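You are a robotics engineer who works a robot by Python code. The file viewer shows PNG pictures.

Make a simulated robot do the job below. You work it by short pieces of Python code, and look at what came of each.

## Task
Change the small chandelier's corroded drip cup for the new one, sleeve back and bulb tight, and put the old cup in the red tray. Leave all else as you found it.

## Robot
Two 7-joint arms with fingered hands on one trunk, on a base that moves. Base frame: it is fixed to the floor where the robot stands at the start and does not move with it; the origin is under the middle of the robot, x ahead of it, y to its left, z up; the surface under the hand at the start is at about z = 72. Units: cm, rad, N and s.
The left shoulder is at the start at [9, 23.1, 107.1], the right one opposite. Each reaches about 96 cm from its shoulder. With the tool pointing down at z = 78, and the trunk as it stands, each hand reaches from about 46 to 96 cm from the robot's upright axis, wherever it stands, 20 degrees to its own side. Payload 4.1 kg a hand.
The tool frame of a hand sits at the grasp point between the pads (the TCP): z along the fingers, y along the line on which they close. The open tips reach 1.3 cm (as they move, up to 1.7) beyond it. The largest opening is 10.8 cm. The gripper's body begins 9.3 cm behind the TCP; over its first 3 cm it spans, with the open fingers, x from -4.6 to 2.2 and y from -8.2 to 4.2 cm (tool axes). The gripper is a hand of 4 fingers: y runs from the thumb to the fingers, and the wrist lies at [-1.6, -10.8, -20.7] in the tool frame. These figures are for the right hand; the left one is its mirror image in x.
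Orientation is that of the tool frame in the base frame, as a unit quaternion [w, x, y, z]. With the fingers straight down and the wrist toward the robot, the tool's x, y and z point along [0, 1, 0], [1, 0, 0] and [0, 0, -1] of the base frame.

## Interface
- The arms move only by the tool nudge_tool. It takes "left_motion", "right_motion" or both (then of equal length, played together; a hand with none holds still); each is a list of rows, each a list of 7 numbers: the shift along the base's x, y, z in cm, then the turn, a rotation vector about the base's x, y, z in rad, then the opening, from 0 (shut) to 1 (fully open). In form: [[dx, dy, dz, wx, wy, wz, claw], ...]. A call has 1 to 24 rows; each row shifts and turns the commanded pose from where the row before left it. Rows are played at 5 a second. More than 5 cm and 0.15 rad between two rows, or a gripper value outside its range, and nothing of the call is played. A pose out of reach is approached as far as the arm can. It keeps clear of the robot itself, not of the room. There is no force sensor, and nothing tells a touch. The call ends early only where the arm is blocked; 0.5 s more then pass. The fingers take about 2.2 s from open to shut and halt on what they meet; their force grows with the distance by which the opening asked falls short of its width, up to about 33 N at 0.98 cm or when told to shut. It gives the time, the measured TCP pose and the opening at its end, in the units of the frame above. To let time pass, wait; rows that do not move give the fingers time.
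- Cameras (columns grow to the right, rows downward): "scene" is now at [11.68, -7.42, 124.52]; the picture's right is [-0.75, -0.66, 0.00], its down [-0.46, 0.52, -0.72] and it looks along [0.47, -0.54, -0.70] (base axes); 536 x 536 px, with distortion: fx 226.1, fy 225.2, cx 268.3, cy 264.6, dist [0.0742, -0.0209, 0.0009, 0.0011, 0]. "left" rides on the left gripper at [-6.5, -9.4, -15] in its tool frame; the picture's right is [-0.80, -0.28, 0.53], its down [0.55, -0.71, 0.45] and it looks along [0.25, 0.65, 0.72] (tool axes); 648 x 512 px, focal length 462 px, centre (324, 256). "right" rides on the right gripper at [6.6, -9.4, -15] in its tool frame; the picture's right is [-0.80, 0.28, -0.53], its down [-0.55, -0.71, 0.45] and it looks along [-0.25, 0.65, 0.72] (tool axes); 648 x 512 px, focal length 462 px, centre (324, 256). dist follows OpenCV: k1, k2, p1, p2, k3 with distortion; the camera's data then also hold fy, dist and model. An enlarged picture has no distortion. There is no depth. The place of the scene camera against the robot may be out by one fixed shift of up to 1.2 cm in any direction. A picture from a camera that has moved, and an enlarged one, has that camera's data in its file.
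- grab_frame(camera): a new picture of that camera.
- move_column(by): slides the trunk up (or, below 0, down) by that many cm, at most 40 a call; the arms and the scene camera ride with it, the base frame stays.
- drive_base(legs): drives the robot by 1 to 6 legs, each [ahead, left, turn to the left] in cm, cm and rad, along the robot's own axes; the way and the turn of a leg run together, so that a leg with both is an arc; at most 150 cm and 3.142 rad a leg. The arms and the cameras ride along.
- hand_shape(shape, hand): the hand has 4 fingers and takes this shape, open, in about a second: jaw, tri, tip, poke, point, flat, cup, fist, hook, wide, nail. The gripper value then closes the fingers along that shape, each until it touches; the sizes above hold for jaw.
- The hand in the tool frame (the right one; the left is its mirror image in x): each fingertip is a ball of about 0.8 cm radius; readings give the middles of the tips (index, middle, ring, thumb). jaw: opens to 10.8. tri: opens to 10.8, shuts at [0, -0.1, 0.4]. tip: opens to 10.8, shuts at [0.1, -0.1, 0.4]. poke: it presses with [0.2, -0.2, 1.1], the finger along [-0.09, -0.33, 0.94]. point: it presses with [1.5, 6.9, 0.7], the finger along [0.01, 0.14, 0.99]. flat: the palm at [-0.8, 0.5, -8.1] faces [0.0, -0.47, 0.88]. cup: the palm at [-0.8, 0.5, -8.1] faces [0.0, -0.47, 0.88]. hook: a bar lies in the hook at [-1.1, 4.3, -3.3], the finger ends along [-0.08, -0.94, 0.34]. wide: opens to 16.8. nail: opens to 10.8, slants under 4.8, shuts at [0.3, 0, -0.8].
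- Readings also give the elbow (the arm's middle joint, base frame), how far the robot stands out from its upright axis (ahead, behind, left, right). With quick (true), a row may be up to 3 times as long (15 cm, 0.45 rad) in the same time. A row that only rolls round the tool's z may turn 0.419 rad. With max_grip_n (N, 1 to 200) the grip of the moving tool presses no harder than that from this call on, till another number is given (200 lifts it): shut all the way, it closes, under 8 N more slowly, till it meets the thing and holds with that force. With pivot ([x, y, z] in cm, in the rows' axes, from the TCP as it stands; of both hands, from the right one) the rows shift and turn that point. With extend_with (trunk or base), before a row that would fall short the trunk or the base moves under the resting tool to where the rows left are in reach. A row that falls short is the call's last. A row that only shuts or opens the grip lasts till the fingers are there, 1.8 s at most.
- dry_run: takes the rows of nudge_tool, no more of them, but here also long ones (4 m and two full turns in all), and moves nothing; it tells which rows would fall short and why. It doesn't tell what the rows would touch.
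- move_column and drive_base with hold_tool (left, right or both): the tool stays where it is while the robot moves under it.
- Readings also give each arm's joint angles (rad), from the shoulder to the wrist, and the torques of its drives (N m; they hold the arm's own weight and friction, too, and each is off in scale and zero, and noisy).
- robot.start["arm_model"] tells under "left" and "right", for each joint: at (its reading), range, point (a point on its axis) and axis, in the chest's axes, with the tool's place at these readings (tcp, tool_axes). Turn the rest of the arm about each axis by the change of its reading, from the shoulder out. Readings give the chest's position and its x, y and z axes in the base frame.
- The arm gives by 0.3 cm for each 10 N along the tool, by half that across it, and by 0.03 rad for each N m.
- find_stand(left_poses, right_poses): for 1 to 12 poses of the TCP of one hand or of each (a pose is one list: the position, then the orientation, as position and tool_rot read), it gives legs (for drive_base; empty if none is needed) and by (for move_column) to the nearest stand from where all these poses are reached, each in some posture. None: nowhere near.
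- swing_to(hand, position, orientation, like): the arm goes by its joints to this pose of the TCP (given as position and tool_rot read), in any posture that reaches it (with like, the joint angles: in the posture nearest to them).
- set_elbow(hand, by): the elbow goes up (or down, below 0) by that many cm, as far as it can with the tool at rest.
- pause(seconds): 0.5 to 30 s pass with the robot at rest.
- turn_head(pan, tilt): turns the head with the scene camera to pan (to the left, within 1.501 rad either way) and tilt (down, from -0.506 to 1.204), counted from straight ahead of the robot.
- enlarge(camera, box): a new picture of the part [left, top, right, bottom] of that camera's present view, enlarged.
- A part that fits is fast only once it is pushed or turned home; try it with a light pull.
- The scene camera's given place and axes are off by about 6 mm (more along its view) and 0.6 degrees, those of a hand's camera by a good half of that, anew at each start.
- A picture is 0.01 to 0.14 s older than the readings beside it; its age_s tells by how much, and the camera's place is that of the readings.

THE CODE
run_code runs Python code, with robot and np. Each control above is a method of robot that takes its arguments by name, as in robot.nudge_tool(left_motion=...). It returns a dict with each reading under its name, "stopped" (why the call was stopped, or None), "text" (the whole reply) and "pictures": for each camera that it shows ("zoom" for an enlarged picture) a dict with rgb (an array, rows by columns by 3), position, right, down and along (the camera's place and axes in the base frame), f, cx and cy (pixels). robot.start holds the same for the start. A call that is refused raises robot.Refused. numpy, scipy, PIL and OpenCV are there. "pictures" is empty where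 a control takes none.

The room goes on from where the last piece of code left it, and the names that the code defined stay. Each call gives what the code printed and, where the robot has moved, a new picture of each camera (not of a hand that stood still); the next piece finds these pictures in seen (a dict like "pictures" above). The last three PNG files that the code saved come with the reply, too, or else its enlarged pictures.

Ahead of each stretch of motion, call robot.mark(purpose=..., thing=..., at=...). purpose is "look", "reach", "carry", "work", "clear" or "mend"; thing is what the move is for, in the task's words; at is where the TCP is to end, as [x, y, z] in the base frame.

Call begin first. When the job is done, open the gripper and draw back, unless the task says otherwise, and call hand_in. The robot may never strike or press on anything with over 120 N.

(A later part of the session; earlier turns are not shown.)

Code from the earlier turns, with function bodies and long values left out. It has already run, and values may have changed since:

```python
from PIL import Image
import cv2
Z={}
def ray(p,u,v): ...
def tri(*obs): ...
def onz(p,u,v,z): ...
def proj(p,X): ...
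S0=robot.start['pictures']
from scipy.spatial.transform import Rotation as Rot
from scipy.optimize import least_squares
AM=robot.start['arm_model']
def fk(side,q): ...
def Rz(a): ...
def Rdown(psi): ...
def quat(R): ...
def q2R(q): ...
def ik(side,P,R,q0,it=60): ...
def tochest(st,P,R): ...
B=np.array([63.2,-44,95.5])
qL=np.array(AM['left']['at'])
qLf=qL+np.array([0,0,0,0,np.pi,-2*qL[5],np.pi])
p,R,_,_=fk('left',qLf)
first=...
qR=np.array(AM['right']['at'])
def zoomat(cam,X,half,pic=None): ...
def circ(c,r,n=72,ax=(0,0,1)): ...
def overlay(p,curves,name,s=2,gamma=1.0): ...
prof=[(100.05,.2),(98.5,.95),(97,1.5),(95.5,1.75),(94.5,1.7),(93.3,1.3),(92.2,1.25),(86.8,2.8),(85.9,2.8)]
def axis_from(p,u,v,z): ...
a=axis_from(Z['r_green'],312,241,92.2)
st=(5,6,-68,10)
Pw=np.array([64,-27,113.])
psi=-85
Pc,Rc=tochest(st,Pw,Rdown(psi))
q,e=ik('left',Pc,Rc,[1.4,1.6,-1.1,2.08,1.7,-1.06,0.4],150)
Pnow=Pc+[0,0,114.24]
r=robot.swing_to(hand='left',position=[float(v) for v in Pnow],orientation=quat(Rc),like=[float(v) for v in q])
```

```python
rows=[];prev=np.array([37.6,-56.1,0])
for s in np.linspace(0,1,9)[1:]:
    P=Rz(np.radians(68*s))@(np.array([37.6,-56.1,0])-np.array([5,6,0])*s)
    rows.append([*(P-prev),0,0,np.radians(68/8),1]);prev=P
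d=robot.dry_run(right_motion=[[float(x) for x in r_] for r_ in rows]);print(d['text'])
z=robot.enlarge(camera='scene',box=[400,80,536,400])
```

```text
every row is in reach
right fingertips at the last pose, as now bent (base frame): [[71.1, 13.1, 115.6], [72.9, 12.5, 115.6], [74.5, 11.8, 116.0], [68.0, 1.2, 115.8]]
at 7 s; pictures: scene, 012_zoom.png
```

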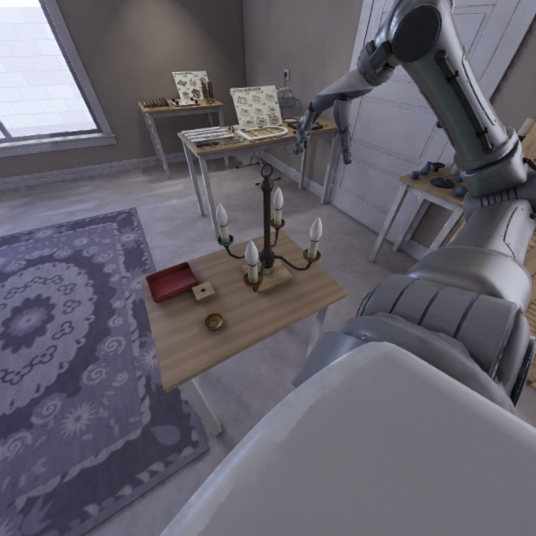

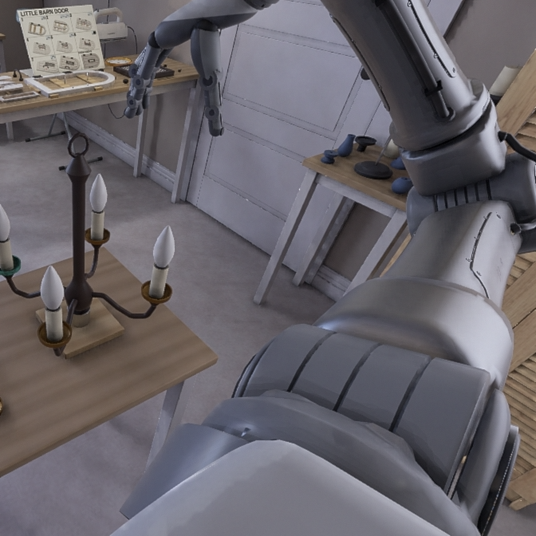

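```python
th=np.radians(-68);M=np.array([[np.sin(th)/th,-(1-np.cos(th))/th],[(1-np.cos(th))/th,np.sin(th)/th]])
al=np.linalg.solve(M,[5,6]);print(al)
robot.mark(purpose='reach',thing='bulb over the corroded drip cup',at=[64,-27,113])
r=robot.drive_base(legs=[[float(al[0]),float(al[1]),float(th)]],hold_tool='right');print(r['text'])
r=robot.turn_head(pan=0.45,tilt=0.68);print(r['text'])
```

```text
[0.84 8.25]
clock: 12.4
left_position: [68.85, 9.81, 113.02]
left_tool_rot: [0.002, 0.942, 0.335, -0.002]
left_gripper_width: 10.76
left_shape: jaw
left_fingertips: [[-0.87, 6.06, 0.4], [0.99, 6.12, 0.42], [2.81, 6.27, 0.02], [0.71, -6.16, 0.19]]
left_joint angles: [1.419, 1.906, -1.103, 2.189, 1.766, -1.037, 0.41]
left_joint torques: [10.23, 4.57, 10.43, -3.01, -1.15, 0.83, 0.06]
left_elbow: [43.77, 47.18, 128.65]
right_position: [37.63, -55.91, 115.95]
right_tool_rot: [0.0, 0.709, 0.706, 0.001]
right_gripper_width: 10.77
right_shape: jaw
right_fingertips: [[0.88, 6.1, 0.44], [-0.94, 6.23, 0.4], [-2.76, 6.24, 0.03], [-0.73, -6.06, 0.28]]
right_joint angles: [-0.675, 2.478, 0.86, 1.731, 2.304, -0.761, -0.019]
right_joint torques: [14.77, 8.7, 7.42, -6.16, -0.96, 1.02, 0.0]
right_elbow: [-6.39, -48.1, 140.18]
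trunk travel left (down, up): [-64.9, 29.1]
robot x, y, heading: [1.57, 3.65, -0.587]
stands out: [71.4, 28.9, 67.9, 55.8]
chest position: [1.72, 3.56, 114.23]
chest axes: [[0.8315, -0.5556, -0.0029], [0.5556, 0.8315, -0.0007], [0.0028, -0.001, 1.0]]
head pan, tilt: [-0.85, 0.764]
cut short: leg 1
clock: 14.3
left_position: [68.84, 9.81, 113.03]
left_tool_rot: [0.002, 0.942, 0.335, -0.002]
left_gripper_width: 10.76
left_shape: jaw
left_fingertips: [[-0.87, 6.06, 0.4], [0.99, 6.12, 0.42], [2.81, 6.27, 0.02], [0.71, -6.16, 0.19]]
left_joint angles: [1.419, 1.906, -1.103, 2.189, 1.766, -1.037, 0.41]
left_joint torques: [11.31, 4.74, 9.9, -3.25, -1.08, 0.83, 0.17]
left_elbow: [43.8, 47.5, 128.44]
right_position: [37.63, -55.92, 115.94]
right_tool_rot: [0.0, 0.709, 0.706, 0.001]
right_gripper_width: 10.77
right_shape: jaw
right_fingertips: [[0.88, 6.1, 0.44], [-0.94, 6.23, 0.4], [-2.76, 6.24, 0.03], [-0.73, -6.06, 0.28]]
right_joint angles: [-0.675, 2.478, 0.86, 1.731, 2.304, -0.761, -0.019]
right_joint torques: [15.11, 8.21, 6.72, -6.0, -0.95, 1.04, 0.0]
right_elbow: [-6.39, -48.1, 140.18]
trunk travel left (down, up): [-64.9, 29.1]
robot x, y, heading: [1.57, 3.65, -0.585]
stands out: [71.4, 28.9, 67.9, 55.9]
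chest position: [1.72, 3.55, 114.23]
chest axes: [[0.8315, -0.5555, -0.003], [0.5555, 0.8315, -0.0006], [0.0028, -0.0012, 1.0]]
head pan, tilt: [0.45, 0.679]
at 14 s; pictures: scene, left
```

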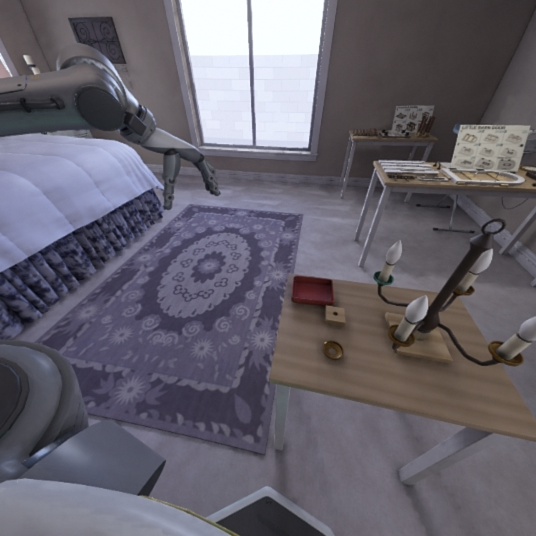

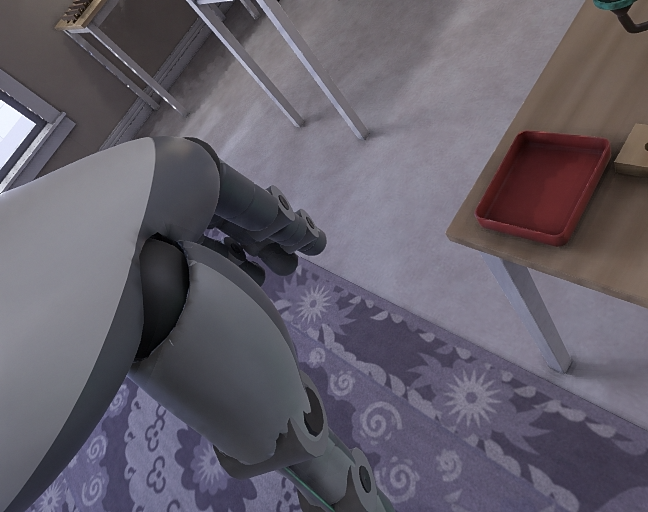

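```python
x,y,h=r['robot x, y, heading']
th=np.radians(-68)-h;M=np.array([[np.sin(th)/th,-(1-np.cos(th))/th],[(1-np.cos(th))/th,np.sin(th)/th]])
al=np.linalg.solve(M,(Rz(-h)@np.array([5-x,6-y,0]))[:2]);print(al)
robot.mark(purpose='reach',thing='bulb over the corroded drip cup',at=[64,-27,113])
r=robot.drive_base(legs=[[float(al[0]),float(al[1]),float(th)]]);print(r['text'])
```

```text
[0.36 4.21]
clock: 16.4
left_position: [63.76, -27.22, 113.03]
left_tool_rot: [0.001, 0.999, 0.04, -0.002]
left_gripper_width: 10.76
left_shape: jaw
left_fingertips: [[-0.87, 6.06, 0.4], [0.99, 6.12, 0.42], [2.81, 6.27, 0.02], [0.71, -6.16, 0.19]]
left_joint angles: [1.419, 1.906, -1.103, 2.189, 1.766, -1.038, 0.41]
left_joint torques: [10.28, 6.19, 9.64, -2.96, -1.19, 0.92, 0.02]
left_elbow: [64.59, 18.12, 128.59]
right_position: [0.73, -63.49, 115.93]
right_tool_rot: [0.001, 0.886, 0.464, 0.002]
right_gripper_width: 10.77
right_shape: jaw
right_fingertips: [[0.88, 6.1, 0.44], [-0.94, 6.23, 0.4], [-2.76, 6.24, 0.03], [-0.73, -6.06, 0.28]]
right_joint angles: [-0.675, 2.477, 0.86, 1.731, 2.304, -0.759, -0.019]
right_joint torques: [14.52, 8.62, 7.2, -6.2, -0.97, 0.94, -0.03]
right_elbow: [-30.84, -32.23, 140.14]
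trunk travel left (down, up): [-64.9, 29.1]
robot x, y, heading: [5.07, 6.21, -1.187]
stands out: [71.3, 28.9, 67.9, 55.9]
chest position: [5.09, 5.85, 114.22]
chest axes: [[0.37, -0.929, -0.0027], [0.929, 0.37, -0.0004], [0.0013, -0.0023, 1.0]]
head pan, tilt: [0.45, 0.679]
at 16 s; pictures: scene, right, left
```

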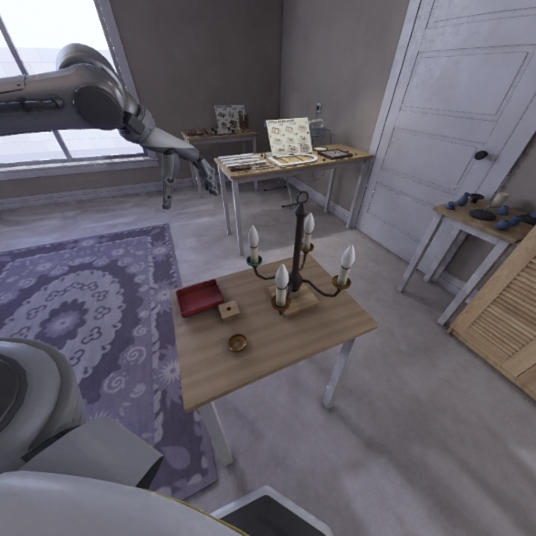

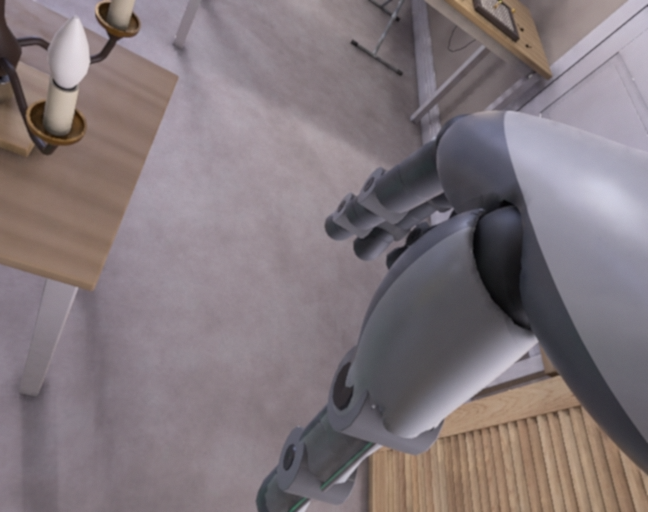

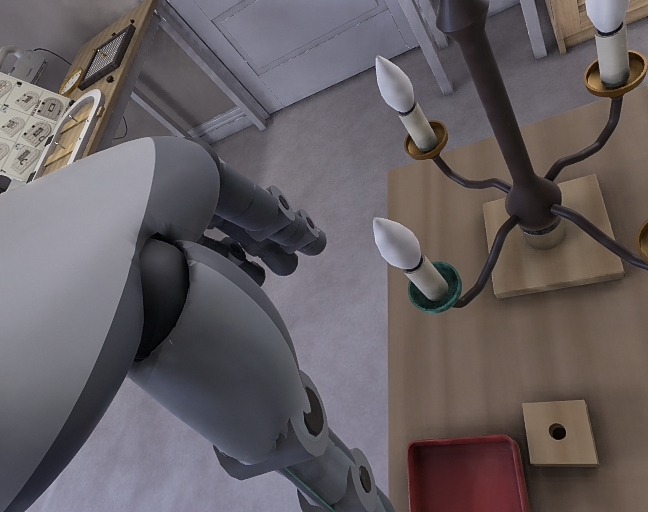

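```python
last=r
def pose(r=None):
    r=r or last
    return np.array(r['left_position'],float),q2R(r['left_tool_rot'])
V={}
def snap(name,cam,X,half):
    p=zoomat(cam,X,half);p=dict(p);p['cam']=cam;p['tool']=pose();V[name]=p;return p
V['L1']=dict(seen['left'],cam='left',tool=pose())
V['S1']=dict(seen['scene'],cam='scene',tool=pose())
snap('L1g','left',[63.2,-44,93],60);snap('L1b','left',[59.7,-29.4,75.4],50);snap('S1g','scene',[63.2,-44,92],45)
for k in('L1g','L1b','S1g'):print({a:b for a,b in V[k].items() if a not in('rgb','tool')})
print(last['left_position'],last['left_tool_rot'])
```

```text
{'position': array([ 56.5 , -18.42, 127.92]), 'right': array([-0.82,  0.22, -0.53]), 'down': array([ 0.49,  0.75, -0.45]), 'along': array([ 0.3 , -0.63, -0.72]), 'f': 1970.8, 'cx': -21.3, 'cy': 256.0, 'age_s': 0.021, 'cam': 'left'}
{'position': array([ 56.5 , -18.42, 127.92]), 'right': array([-0.82,  0.22, -0.53]), 'down': array([ 0.49,  0.75, -0.45]), 'along': array([ 0.3 , -0.63, -0.72]), 'f': 2358.8, 'cx': -862.3, 'cy': -626.7, 'age_s': 0.021, 'cam': 'left'}
{'position': array([ 14.33,  -5.62, 135.25]), 'right': array([-0.67, -0.74, -0.  ]), 'down': array([-0.46,  0.43, -0.78]), 'along': array([ 0.57, -0.52, -0.63]), 'f': 1346.3, 'cx': 352.4, 'cy': 366.5, 'age_s': 0.042, 'cam': 'scene'}
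[63.76, -27.22, 113.03] [0.001, 0.999, 0.04, -0.002]
at 16 s; pictures: 020_zoom.png, 022_zoom.png, 024_zoom.png
```

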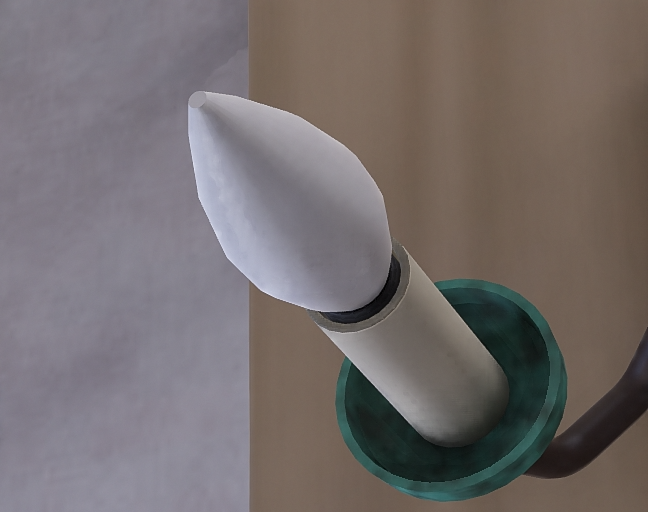

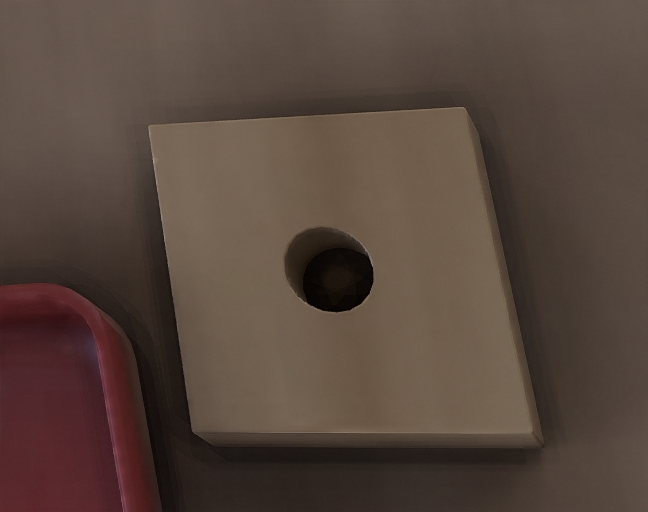

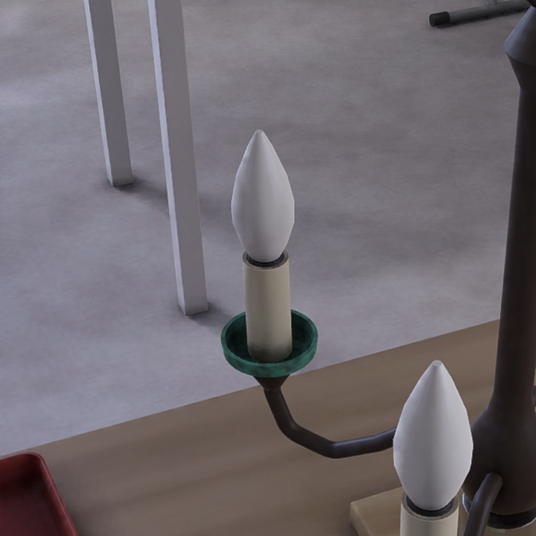

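```python
np.set_printoptions(precision=3,suppress=True,linewidth=150)
CMD={'P':pose()[0].copy(),'R':pose()[1].copy(),'g':1.0}
def psi_of(R):
    a=np.degrees(np.arctan2(R[1,1],R[0,1]));return a-360 if a>30 else a
def brief(r):
    P,R=pose(r)
    print('t',r['clock'],'P',P,'psi %.1f'%psi_of(R),'z',R[:,2],'w',r['left_gripper_width'],'stop',r['stopped'])
    print('  q',r['left_joint angles'],'tq',r['left_joint torques'],'el',r['left_elbow'],'chest',r['chest position'])
    print('  tips',r['left_fingertips'])
    extra=[l for l in r['text'].split('\n') if l.split(':')[0] not in r and not l.startswith('at ')]
    if extra:print('  ',extra)
def plan(wps):
    # wps: (P or None, R or None, g or None, step cm, step rad)
    rows=[];P=CMD['P'].copy();R=CMD['R'].copy();g=CMD['g']
    for w in wps:
        P1=P if w[0] is None else np.array(w[0],float);R1=R if w[1] is None else w[1];g1=g if w[2] is None else w[2]
        sc=w[3] if len(w)>3 else 3.5;sr=w[4] if len(w)>4 else 0.14
        rv=Rot.from_matrix(R1@R.T).as_rotvec()
        n=max(1,int(np.ceil(max(np.linalg.norm(P1-P)/sc,np.linalg.norm(rv)/sr)-1e-6)))
        for i in range(n): rows.append([float(v) for v in (*((P1-P)/n),*(rv/n),g+(g1-g)*(i+1)/n)])
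        P,R,g=P1,R1,g1
    return rows,P,R,g
def go(wps,quiet=False,**kw):
    global last
    rows,P,R,g=plan(wps)
    for i in range(0,len(rows),24):
        last=robot.nudge_tool(left_motion=rows[i:i+24],**kw)
        if last['stopped']:
            print('STOPPED',last['text']);CMD['P'],CMD['R']=pose();return last
    CMD.update(P=P,R=R,g=g)
    if not quiet:brief(last)
    return last
def dry(wps):
    print(robot.dry_run(left_motion=plan(wps)[0][:24])['text'])
print(tri((V['L1g'],197,100),(V['S1g'],259,131),(Z['r_green'],417,40)))
dry([([63.3,-37,108],Rdown(-135),.7),([63.2,-44,104],Rdown(-190),.55),([63.2,-44,95.6],None,None)])
robot.mark(purpose='reach',thing='bulb over the corroded drip cup',at=[63.2,-44,95.6])
last=robot.hand_shape(shape='tri',hand='left');brief(last)
go([([63.3,-37,108],Rdown(-135),.75)])
```

```text
(array([ 63.112, -43.847, 100.141]), [0.39, 0.6, 0.34])
every row is in reach
left fingertips at the last pose, as now bent (base frame): [[57.4, -42.1, 95.2], [56.9, -43.9, 95.2], [56.6, -45.7, 95.6], [69.1, -45.8, 95.4]]
t 17.3 P [ 63.92 -27.21 113.06] psi -85.3 z [-0.004 -0.004 -1.   ] w 10.54 stop None
  q [1.419, 1.906, -1.103, 2.189, 1.766, -1.037, 0.41] tq [10.75, 4.94, 9.78, -2.92, -1.06, 0.78, -0.02] el [64.36, 18.17, 128.61] chest [5.13, 5.83, 114.22]
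  tips [[-1.02, 6.07, 0.43], [0.99, 6.12, 0.42], [2.72, -0.82, -5.71], [0.71, -6.16, 0.19]]
t 19.8 P [ 63.32 -37.05 107.87] psi -134.9 z [-0.003 -0.001 -1.   ] w 7.95 stop None
  q [1.384, 1.504, -1.079, 1.672, 2.204, -1.232, -0.681] tq [18.36, 7.81, 10.79, -1.62, -0.38, 0.67, -0.04] el [67.32, 3.8, 124.87] chest [5.16, 5.74, 114.13]
  tips [[-0.89, 4.9, 0.4], [0.87, 4.76, 0.42], [2.71, -0.72, -6.03], [0.41, -4.82, 0.24]]
at 20 s; pictures: scene, left
```

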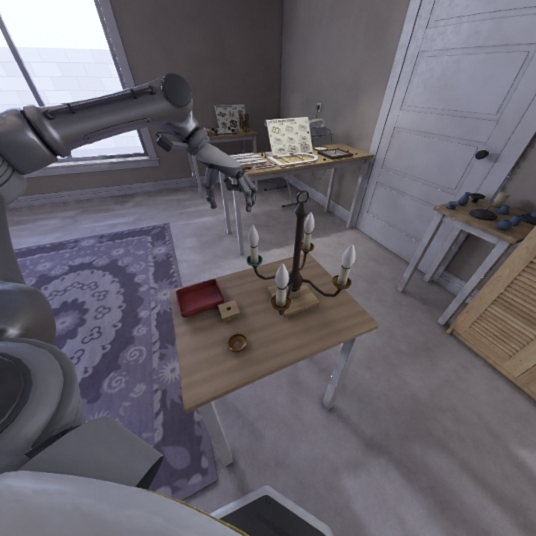

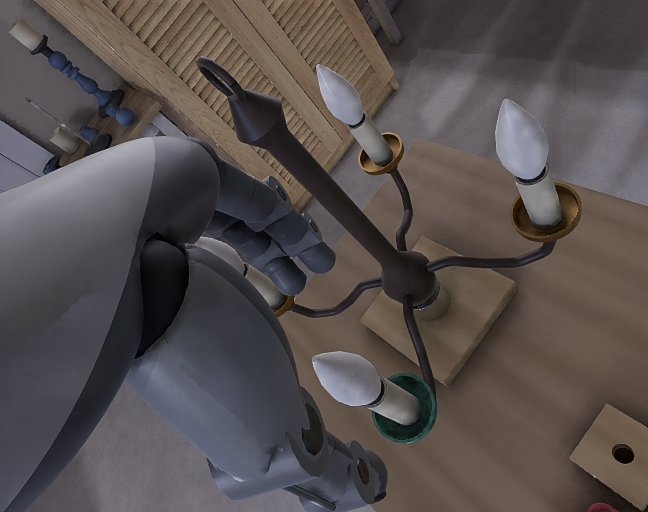

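```python
V['L2']=dict(seen['left'],cam='left',tool=pose())
snap('L2g','left',[63.2,-44,93],60);snap('L2b','left',[59.7,-29.4,75.4],50);snap('L2n','left',[43.5,-37.2,93],75)
print(tri((V['L1g'],197,100),(V['L2'],316,360)))
```

```text
(array([ 63.027, -44.105,  99.392]), [0.03, 0.03])
at 20 s; pictures: 030_zoom.png, 032_zoom.png, 034_zoom.png
```

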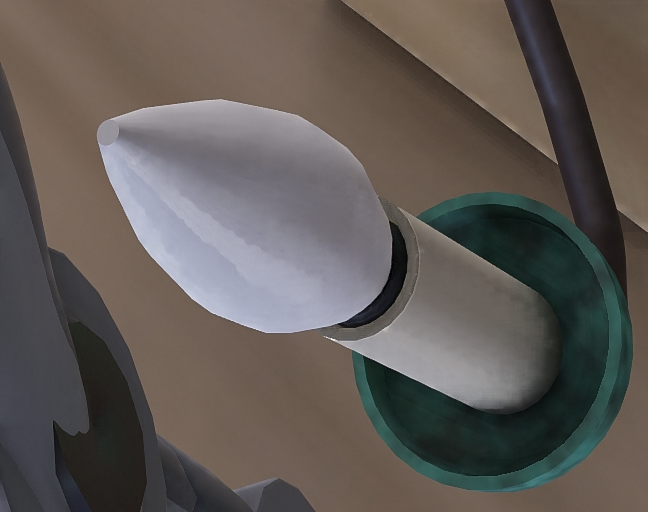

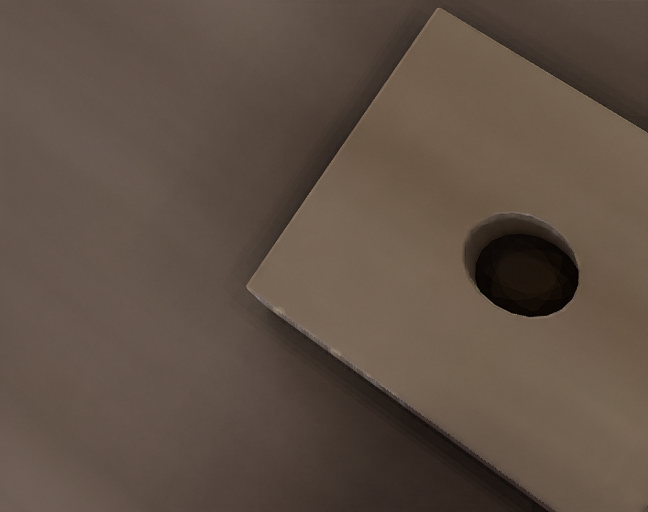

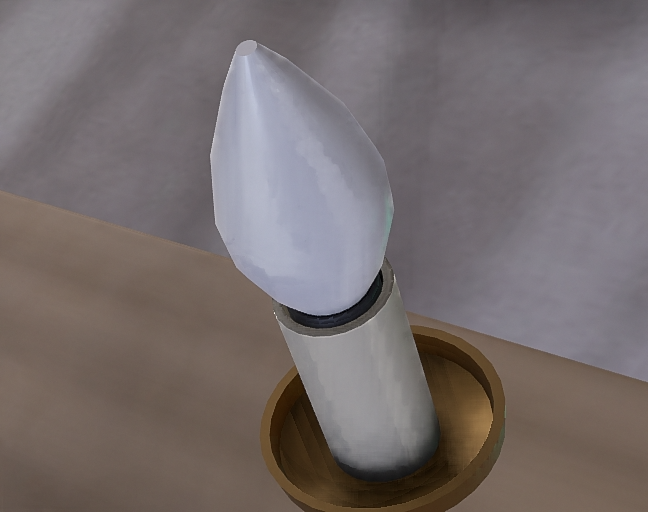

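```python
print(tri((V['L1g'],197,100),(V['L2g'],108,132.5)))
go([([63.05,-44.05,102.5],Rdown(-192),.55)])
V['L3']=dict(last['pictures']['left'],cam='left',tool=pose())
snap('L3g','left',[63.05,-44.05,94],80);snap('L3n','left',[43.5,-37.2,93],75);snap('S3g','scene',[63.2,-44,97],45)
```

```text
(array([ 63.021, -44.191,  99.383]), [0.09, 0.09])
t 22.0 P [ 63.28 -44.02 102.46] psi -192.2 z [-0.006  0.001 -1.   ] w 5.83 stop None
  q [1.447, 0.96, -1.031, 0.932, 2.169, -1.95, -1.684] tq [27.81, 8.82, 7.43, 1.31, -0.18, -0.08, 0.03] el [61.24, -15.64, 119.84] chest [5.12, 5.68, 114.02]
  tips [[-0.93, 3.71, 0.4], [0.87, 3.67, 0.48], [2.71, -0.72, -6.03], [0.44, -3.75, 0.26]]
Traceback (most recent call last):
  File "code15", line 3, in <module>
    V['L3']=dict(last['pictures']['left'],cam='left',tool=pose())
                 ~~~~~~~~~~~~~~~~^^^^^^^^
KeyError: 'left'
at 22 s; pictures: scene, left
```

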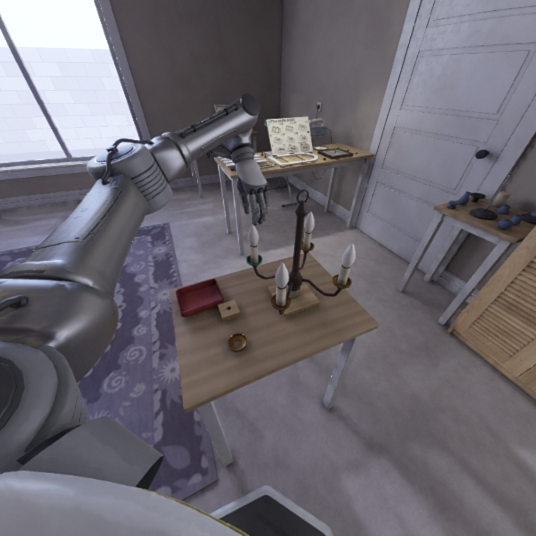

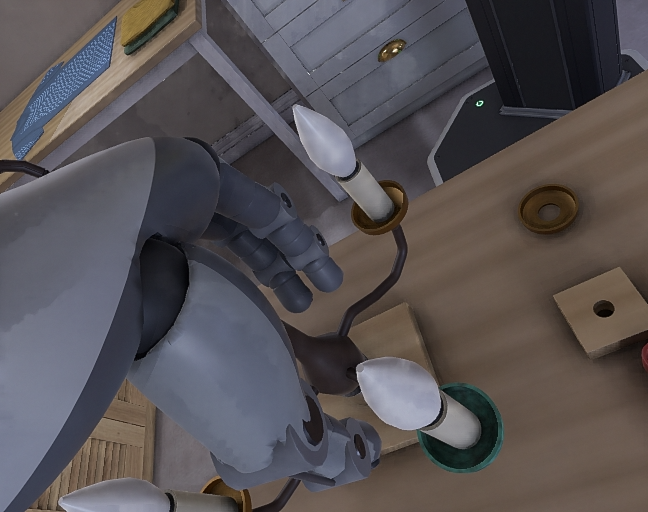

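```python
V['L3']=dict(seen['left'],cam='left',tool=pose())
snap('L3g','left',[63.05,-44.05,94],80);snap('L3n','left',[43.5,-37.2,93],75);snap('L3b','left',[59.7,-29.4,75.4],50)
```

```text
at 22 s; pictures: 038_zoom.png, 040_zoom.png, 042_zoom.png
```

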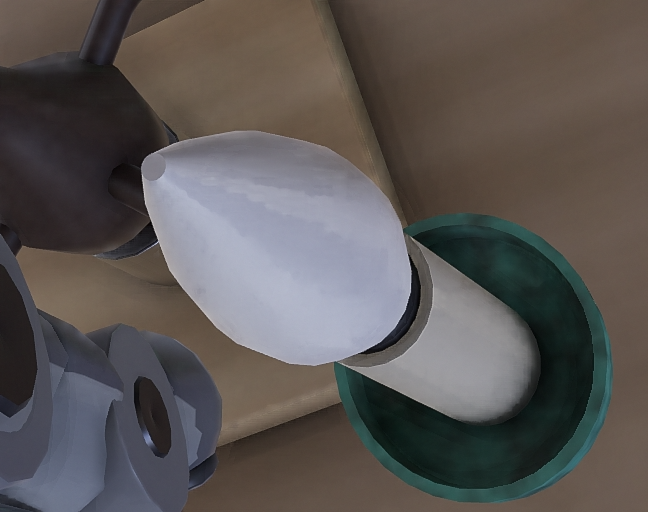

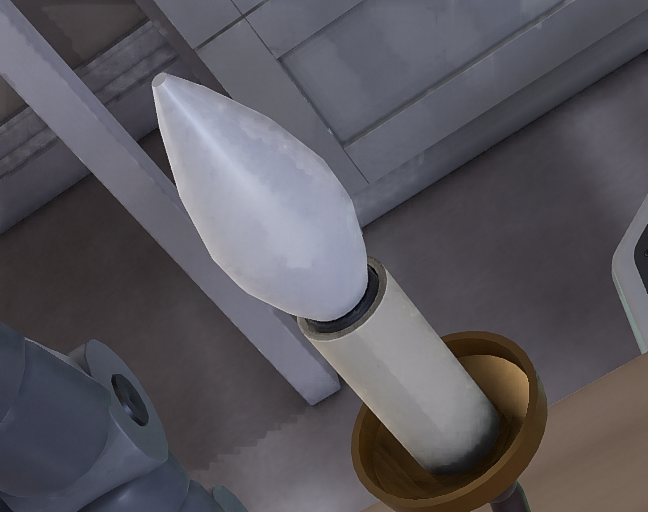

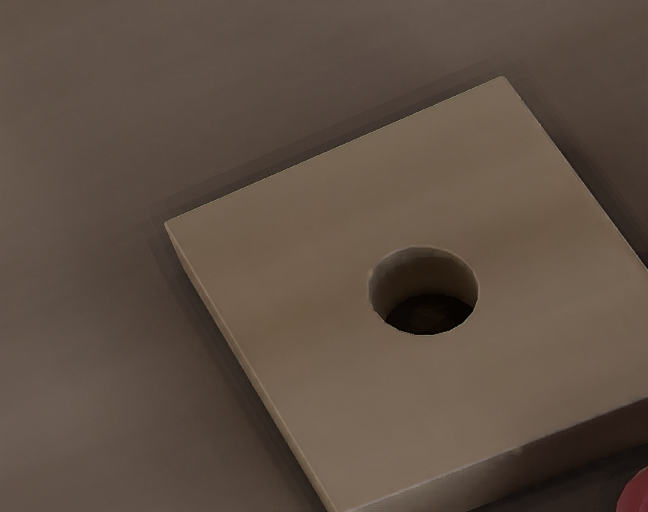

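```python
snap('L3c','left',[48.7,-24.6,73.5],43);snap('S3g','scene',[63.2,-44,97],45);snap('S3c','scene',[48.7,-24.6,73.5],45)
```

```text
at 22 s; pictures: 044_zoom.png, 046_zoom.png, 048_zoom.png
```

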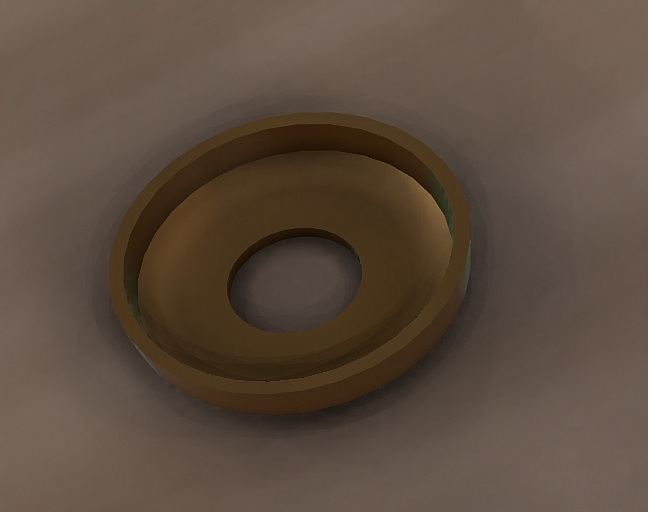

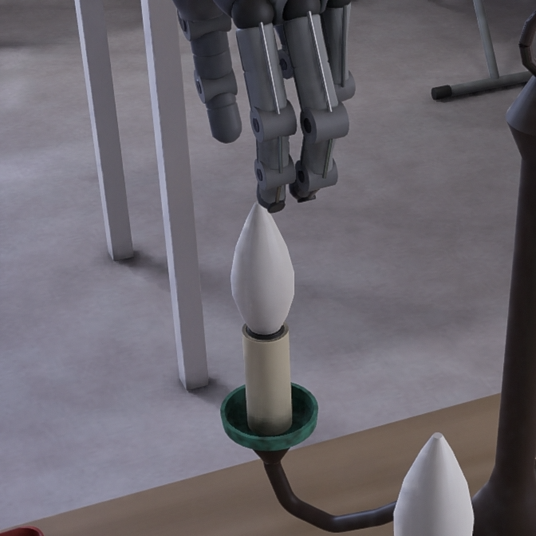

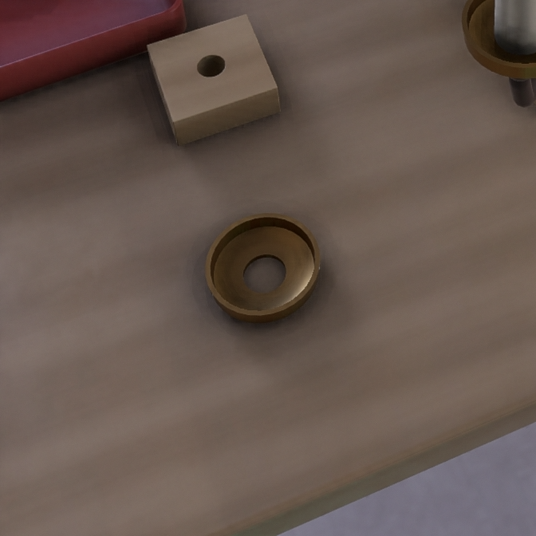

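```python
def corr(p,c):
    # apply mount correction c (shift in camera axes, rotvec in camera axes)
    A=np.array([p['right'],p['down'],p['along']]).T
    U,_,Vt=np.linalg.svd(A);A=U@Vt
    A2=A@Rot.from_rotvec(c[3:]).as_matrix()
    q=dict(p);q['position']=np.array(p['position'])+A@c[:3];q['right'],q['down'],q['along']=A2.T
    return q
for k,l in dict(L1b=[(148.5,125),(465,107),(533,433),(192,432),(329,269)],L2b=[(247,287),(438,8),(521,264.5)],L3b=[(164,224),(502,75),(423.5,290)]).items():
    print(k,[onz(V[k],*uv,74.7)[:2] for uv in l])
OBS={'tip':[('L1g',197,100),('L2g',108,132.5),('L3g',153.5,166)],
'hole':[('L1b',329,269),('L2b',521,264.5),('L3b',423.5,290)],
'A':[('L1b',148.5,125),('L2b',247,287)],
'B':[('L1b',465,107),('L2b',438,8),('L3b',164,224)],
'C':[('L1b',533,433),('L3b',502,75)],
'ntip':[('L2n',246,48),('L3n',159,80)],
'rtip':[('L2',319.5,66)]}
OBS.pop('rtip')
for n,o in OBS.items(): print(n,tri(*[(V[k],u,v) for k,u,v in o]))
def ba(OBS):
    names=list(OBS);X0=np.array([tri(*[(V[k],u,v) for k,u,v in OBS[n]])[0] for n in names])
    def f(x):
        c=x[:6];X=x[6:].reshape(-1,3);res=[c[:3]/0.25,c[3:]/0.004]
        for n,Xi in zip(names,X):
            for k,u,v in OBS[n]:
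                p=corr(V[k],c);d=np.linalg.norm(Xi-p['position'])
                res.append((proj(p,Xi)[0]-[u,v])/p['f']*d/0.03)
        return np.concatenate(res)
    s=least_squares(f,np.r_[np.zeros(6),X0.ravel()])
    cov=np.linalg.inv(s.jac.T@s.jac);sd=np.sqrt(np.diag(cov))
    print('c',s.x[:6],'sd',sd[:6]);print('res',s.fun[6:]*0.03)
    for i,n in enumerate(names):print(n,s.x[6+3*i:9+3*i],sd[6+3*i:9+3*i])
    return s.x[:6],dict(zip(names,s.x[6:].reshape(-1,3)))
CL,PT=ba(OBS)
for k in ('L1','L2','L3'):
    P,R=V[k]['tool'];print(R.T@(V[k]['position']-P),R.T@V[k]['along'])
```

```text
L1b [array([ 61.582, -33.073]), array([ 56.053, -31.141]), array([ 57.981, -25.624]), array([ 63.517, -27.555]), array([ 59.773, -29.352])]
L2b [array([ 61.591, -33.351]), array([ 56.09 , -31.448]), array([ 59.792, -29.649])]
L3b [array([ 55.926, -31.755]), array([ 57.809, -26.262]), array([ 59.61, -29.93])]
tip (array([ 62.988, -44.158,  99.48 ]), [0.14, 0.06, 0.09])
hole (array([ 59.661, -29.658,  74.159]), [0.24, 0.08, 0.27])
A (array([ 61.595, -33.38 ,  73.921]), [0.11, 0.11])
B (array([ 55.905, -31.489,  74.086]), [0.24, 0.07, 0.27])
C (array([ 57.793, -25.891,  74.081]), [0.27, 0.27])
ntip (array([ 43.17 , -37.433,  99.288]), [0.01, 0.01])
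c [-0.036  0.136 -0.065  0.008  0.003 -0.004] sd [0.15  0.139 0.191 0.003 0.002 0.002]
res [-0.013  0.004  0.018 -0.002 -0.014  0.003  0.005  0.013 -0.018 -0.007  0.009 -0.005 -0.005  0.022 -0.01  -0.015  0.007  0.012 -0.021 -0.007  0.012
 -0.005  0.014 -0.028  0.028  0.001  0.021  0.027 -0.036 -0.008]
tip [ 62.881 -44.194  99.422] [0.036 0.049 0.263]
hole [ 59.481 -29.578  74.526] [0.028 0.04  0.313]
A [ 61.285 -33.273  74.683] [0.03  0.05  0.381]
B [ 55.737 -31.39   74.454] [0.026 0.032 0.315]
C [ 57.67  -25.856  74.508] [0.035 0.048 0.311]
ntip [ 43.029 -37.329  99.363] [0.066 0.054 0.262]
[ -6.594  -9.325 -14.88 ] [0.25  0.651 0.717]
[ -6.453  -9.176 -15.057] [0.25  0.649 0.718]
[ -6.314  -9.068 -14.935] [0.249 0.648 0.72 ]
at 22 s; pictures: none, as the robot has not moved
```

```python
def camA(p):
    A=np.array([p['right'],p['down'],p['along']]).T;U,_,Vt=np.linalg.svd(A);return U@Vt
MS=[(q2R(robot.start['left_tool_rot']),np.array(robot.start['left_position']),S0['left'])]+[(V[k]['tool'][1],V[k]['tool'][0],V[k]) for k in('L1','L2','L3')]
AMT=Rot.from_matrix([R.T@camA(p) for R,P,p in MS]).mean().as_matrix();print(AMT.T)
OFF=np.array([-6.55,-9.36,-15.0])
def tpose(p):
    R=camA(p)@AMT.T;return np.array(p['position'])-R@OFF,R
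for k in('L1','L2','L3'):
    P,R=tpose(V[k]);print(k,P,psi_of(R),R[:,2],V[k]['tool'][0])
def now(pr=True):
    p=robot.grab_frame(camera='left')['pictures']['left'];P,R=tpose(p)
    MS.append((pose()[1],pose()[0],p))
    if pr:print('true P',P,'psi %.2f'%psi_of(R),'z',R[:,2],'| cmd',CMD['P'],'%.2f'%psi_of(CMD['R']),CMD['R'][:,2])
    return P,R,p
P,R,p=now()
```

```text
[[-0.798 -0.283  0.532]
 [ 0.549 -0.706  0.448]
 [ 0.249  0.649  0.719]]
L1 [ 63.747 -27.282 112.938] -85.41295501157569 [-0.002 -0.004 -1.   ] [ 63.76 -27.22 113.03]
L2 [ 63.272 -37.256 107.931] -134.8445042017717 [-0.003 -0.001 -1.   ] [ 63.32 -37.05 107.87]
L3 [ 62.971 -44.198 102.381] -192.16802421918584 [-0.004  0.    -1.   ] [ 63.28 -44.02 102.46]
true P [ 62.971 -44.198 102.381] psi -192.17 z [-0.004  0.    -1.   ] | cmd [ 63.05 -44.05 102.5 ] -192.00 [ 0.  0. -1.]
at 22 s; pictures: none, as the robot has not moved
```

```python
AX=np.array([62.88,-44.19])
def sync():
    P,R,p=now(False);CMD['P']=P.copy();return P,R,p
sync()
robot.mark(purpose='reach',thing='bulb',at=[62.9,-44.2,95.0])
go([([*AX,95.0],None,.5,2.5)])
P,R,p=now()
snap('L4g','left',[*AX,93],110);snap('S4g','scene',[*AX,95],45)
tips=np.array(last['left_fingertips'])
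pc=corr(V['L4g'],CL)
overlay(pc,[circ(P+R@t,.8,30,ax=P+R@t-pc['position']) for t in tips]+[circ([*AX,z],r,40) for z,r in[(99.42,.2),(94.7,1.73),(91.55,1.25),(86.1,2.75)]],'a.png')
Image.fromarray(V['S4g']['rgb']).save('b.png')
```

```text
t 23.5 P [ 63.08 -44.21  95.06] psi -191.9 z [-0.003  0.003 -1.   ] w 5.35 stop None
  q [1.325, 0.941, -1.035, 0.981, 2.121, -1.841, -1.738] tq [26.82, 9.69, 8.2, 1.52, 0.06, -0.14, 0.13] el [61.86, -15.33, 116.46] chest [5.21, 5.55, 114.56]
  tips [[-0.89, 3.44, 0.32], [1.01, 3.44, 0.56], [2.71, -0.72, -6.03], [0.33, -3.56, 0.24]]
true P [ 63.026 -44.29   94.897] psi -192.02 z [-0.004  0.    -1.   ] | cmd [ 62.88 -44.19  95.  ] -192.00 [ 0.  0. -1.]
at 24 s; pictures: scene, left, a.png, b.png
```

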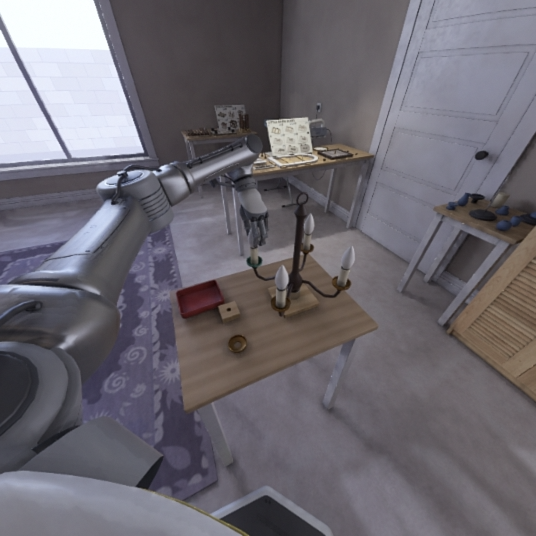

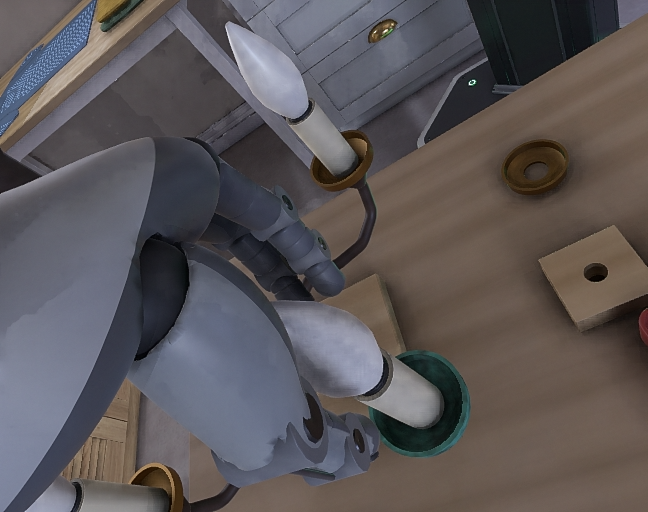

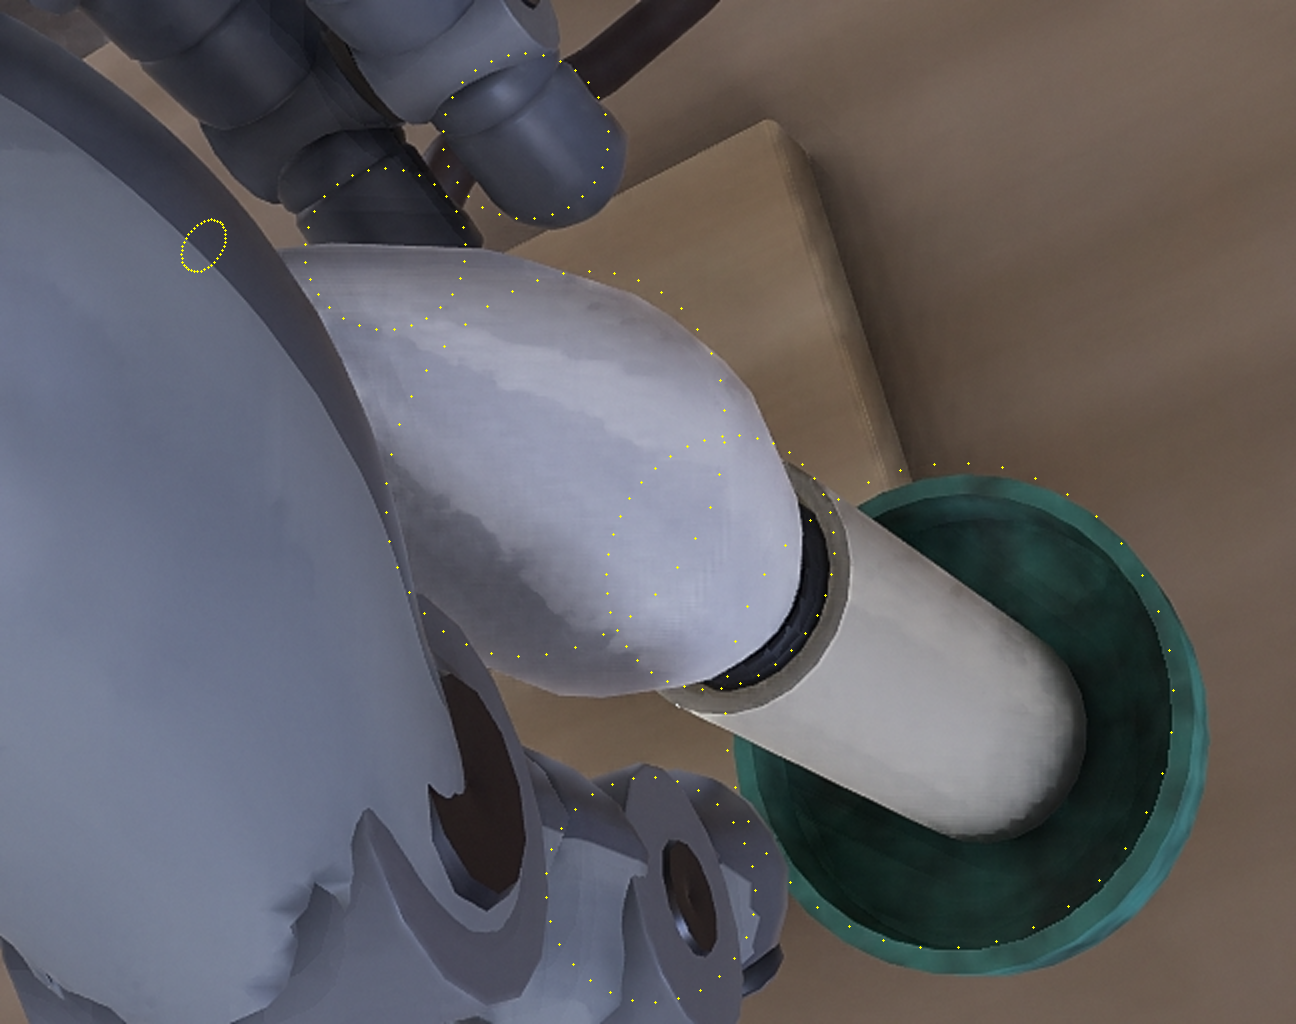

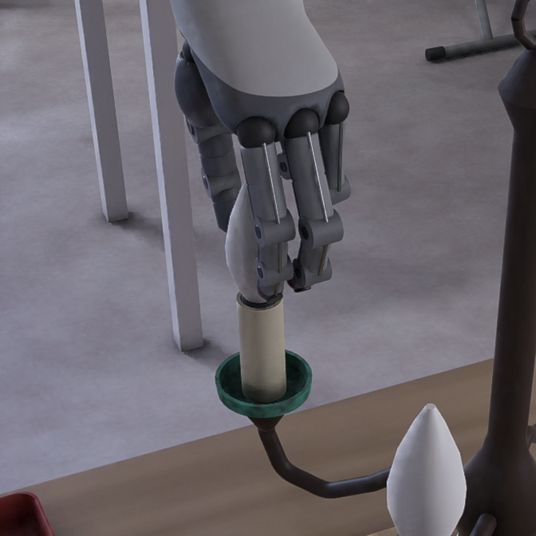

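```python
from scipy.ndimage import map_coordinates,gaussian_filter
def edges(p,C,w,ang=None,thr=2.0,sign=0):
    im=gaussian_filter(p['rgb'].astype(float),(1,1,0));uv=proj(p,C)
    t=np.gradient(uv,axis=0);n=np.stack([t[:,1],-t[:,0]],1);n/=np.linalg.norm(n,axis=1)[:,None]
    if np.mean(np.sum(n*(uv-uv.mean(0)),1))<0:n=-n
    s=np.arange(-w-1,w+1.01,.25);out=[]
    H,W=im.shape[:2]
    for i in range(len(uv)):
        pts=uv[i]+s[:,None]*n[i]
        if pts.min()<1 or pts[:,0].max()>W-2 or pts[:,1].max()>H-2:continue
        pr=np.stack([map_coordinates(im[...,c],[pts[:,1],pts[:,0]],order=1) for c in range(3)],1)
        d=(pr[8:]-pr[:-8])/2
        g=np.linalg.norm(d,axis=1) if sign==0 else sign*d.sum(1)/1.7
        j=np.argmax(g)
        if g[j]>thr and 0<j<len(g)-1: out.append(pts[j+4])
    return np.array(out)
def fitc(p,c,r,ws=(10,5,3),free='xyz',ax=(0,0,1),sign=0,thr=2.0,excl=None):
    c=np.array(c,float);ax=np.array(ax,float)
    for w in ws:
        E=edges(p,circ(c,r,160,ax),w,thr=thr,sign=sign)
        if excl is not None:E=E[[not excl(u,v) for u,v in E]]
        D=np.array([ray(p,u,v)[1] for u,v in E]);o=np.array(p['position'])
        def un(x):
            cc=c.copy();rr=r
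            for k,v in zip(free,x):
                if k=='r':rr=r+v
                else:cc['xyz'.index(k)]+=v
            return cc,rr
        def f(x):
            cc,rr=un(x);X=o+D*(((cc-o)@ax)/(D@ax))[:,None]
            return np.linalg.norm(X-cc,axis=1)-rr
        s=least_squares(f,np.zeros(len(free)),loss='cauchy',f_scale=0.015);c,r=un(s.x)
    return c,r,int((np.abs(s.fun)<.03).sum()),E
def c_from(p,uvs,r,z0,free='xyz'):
    D=np.array([ray(p,u,v)[1] for u,v in uvs]);o=np.array(p['position'])
    X=o+D*((z0-o[2])/D[:,2])[:,None];c0=X.mean(0)
    def f(x):
        z=x[2] if 'z' in free else z0;rr=x[2] if 'r' in free else r
        X=o+D*((z-o[2])/D[:,2])[:,None];return np.linalg.norm(X[:,:2]-x[:2],axis=1)-rr
    s=least_squares(f,[c0[0],c0[1],z0 if 'z' in free else r]);return s.x
init={'L1g':[(470,288),(550,370),(520,450),(440,480),(345,400)],'L2g':[(490,204),(609,335),(570,440),(495,476),(368,370)],'L3g':[(470,226),(594,360),(560,455),(480,488),(348,380)],'L4g':[(480,248),(586,360),(550,448),(480,473),(377,380)]}
for k,uv in init.items():
    pc=corr(V[k],CL);c=c_from(pc,uv,2.5,86.1)
    c,r_,n,E=fitc(pc,c,2.5,ws=(5,3),sign=1)
    c2,r2,n2,E=fitc(pc,[*c[:2],c[2]],2.5,ws=(3,3),sign=1,free='xyr')
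    P,R=tpose(V[k]);print(k,c,n,'tool',R.T@(c-P),'cam z',pc['position'][2])
    if k in('L1g','L4g'):overlay(pc,[circ(c,2.5,60),circ(c,2.75,60)],k+'.png')
```

```text
L1g [ 62.588 -43.156  87.653] 132 tool [-2.367 15.641 25.347] cam z 127.92444671328937
L2g [ 62.953 -43.471  87.412] 134 tool [ 4.177  4.571 20.529] cam z 122.91463743921389
L3g [ 63.208 -44.033  87.021] 128 tool [-0.222 -0.257 15.359] cam z 117.34466891323919
L4g [ 63.353 -44.101  86.58 ] 130 tool [-0.255 -0.311  8.315] cam z 109.86465499733004
at 24 s; pictures: L1g.png, L4g.png
```

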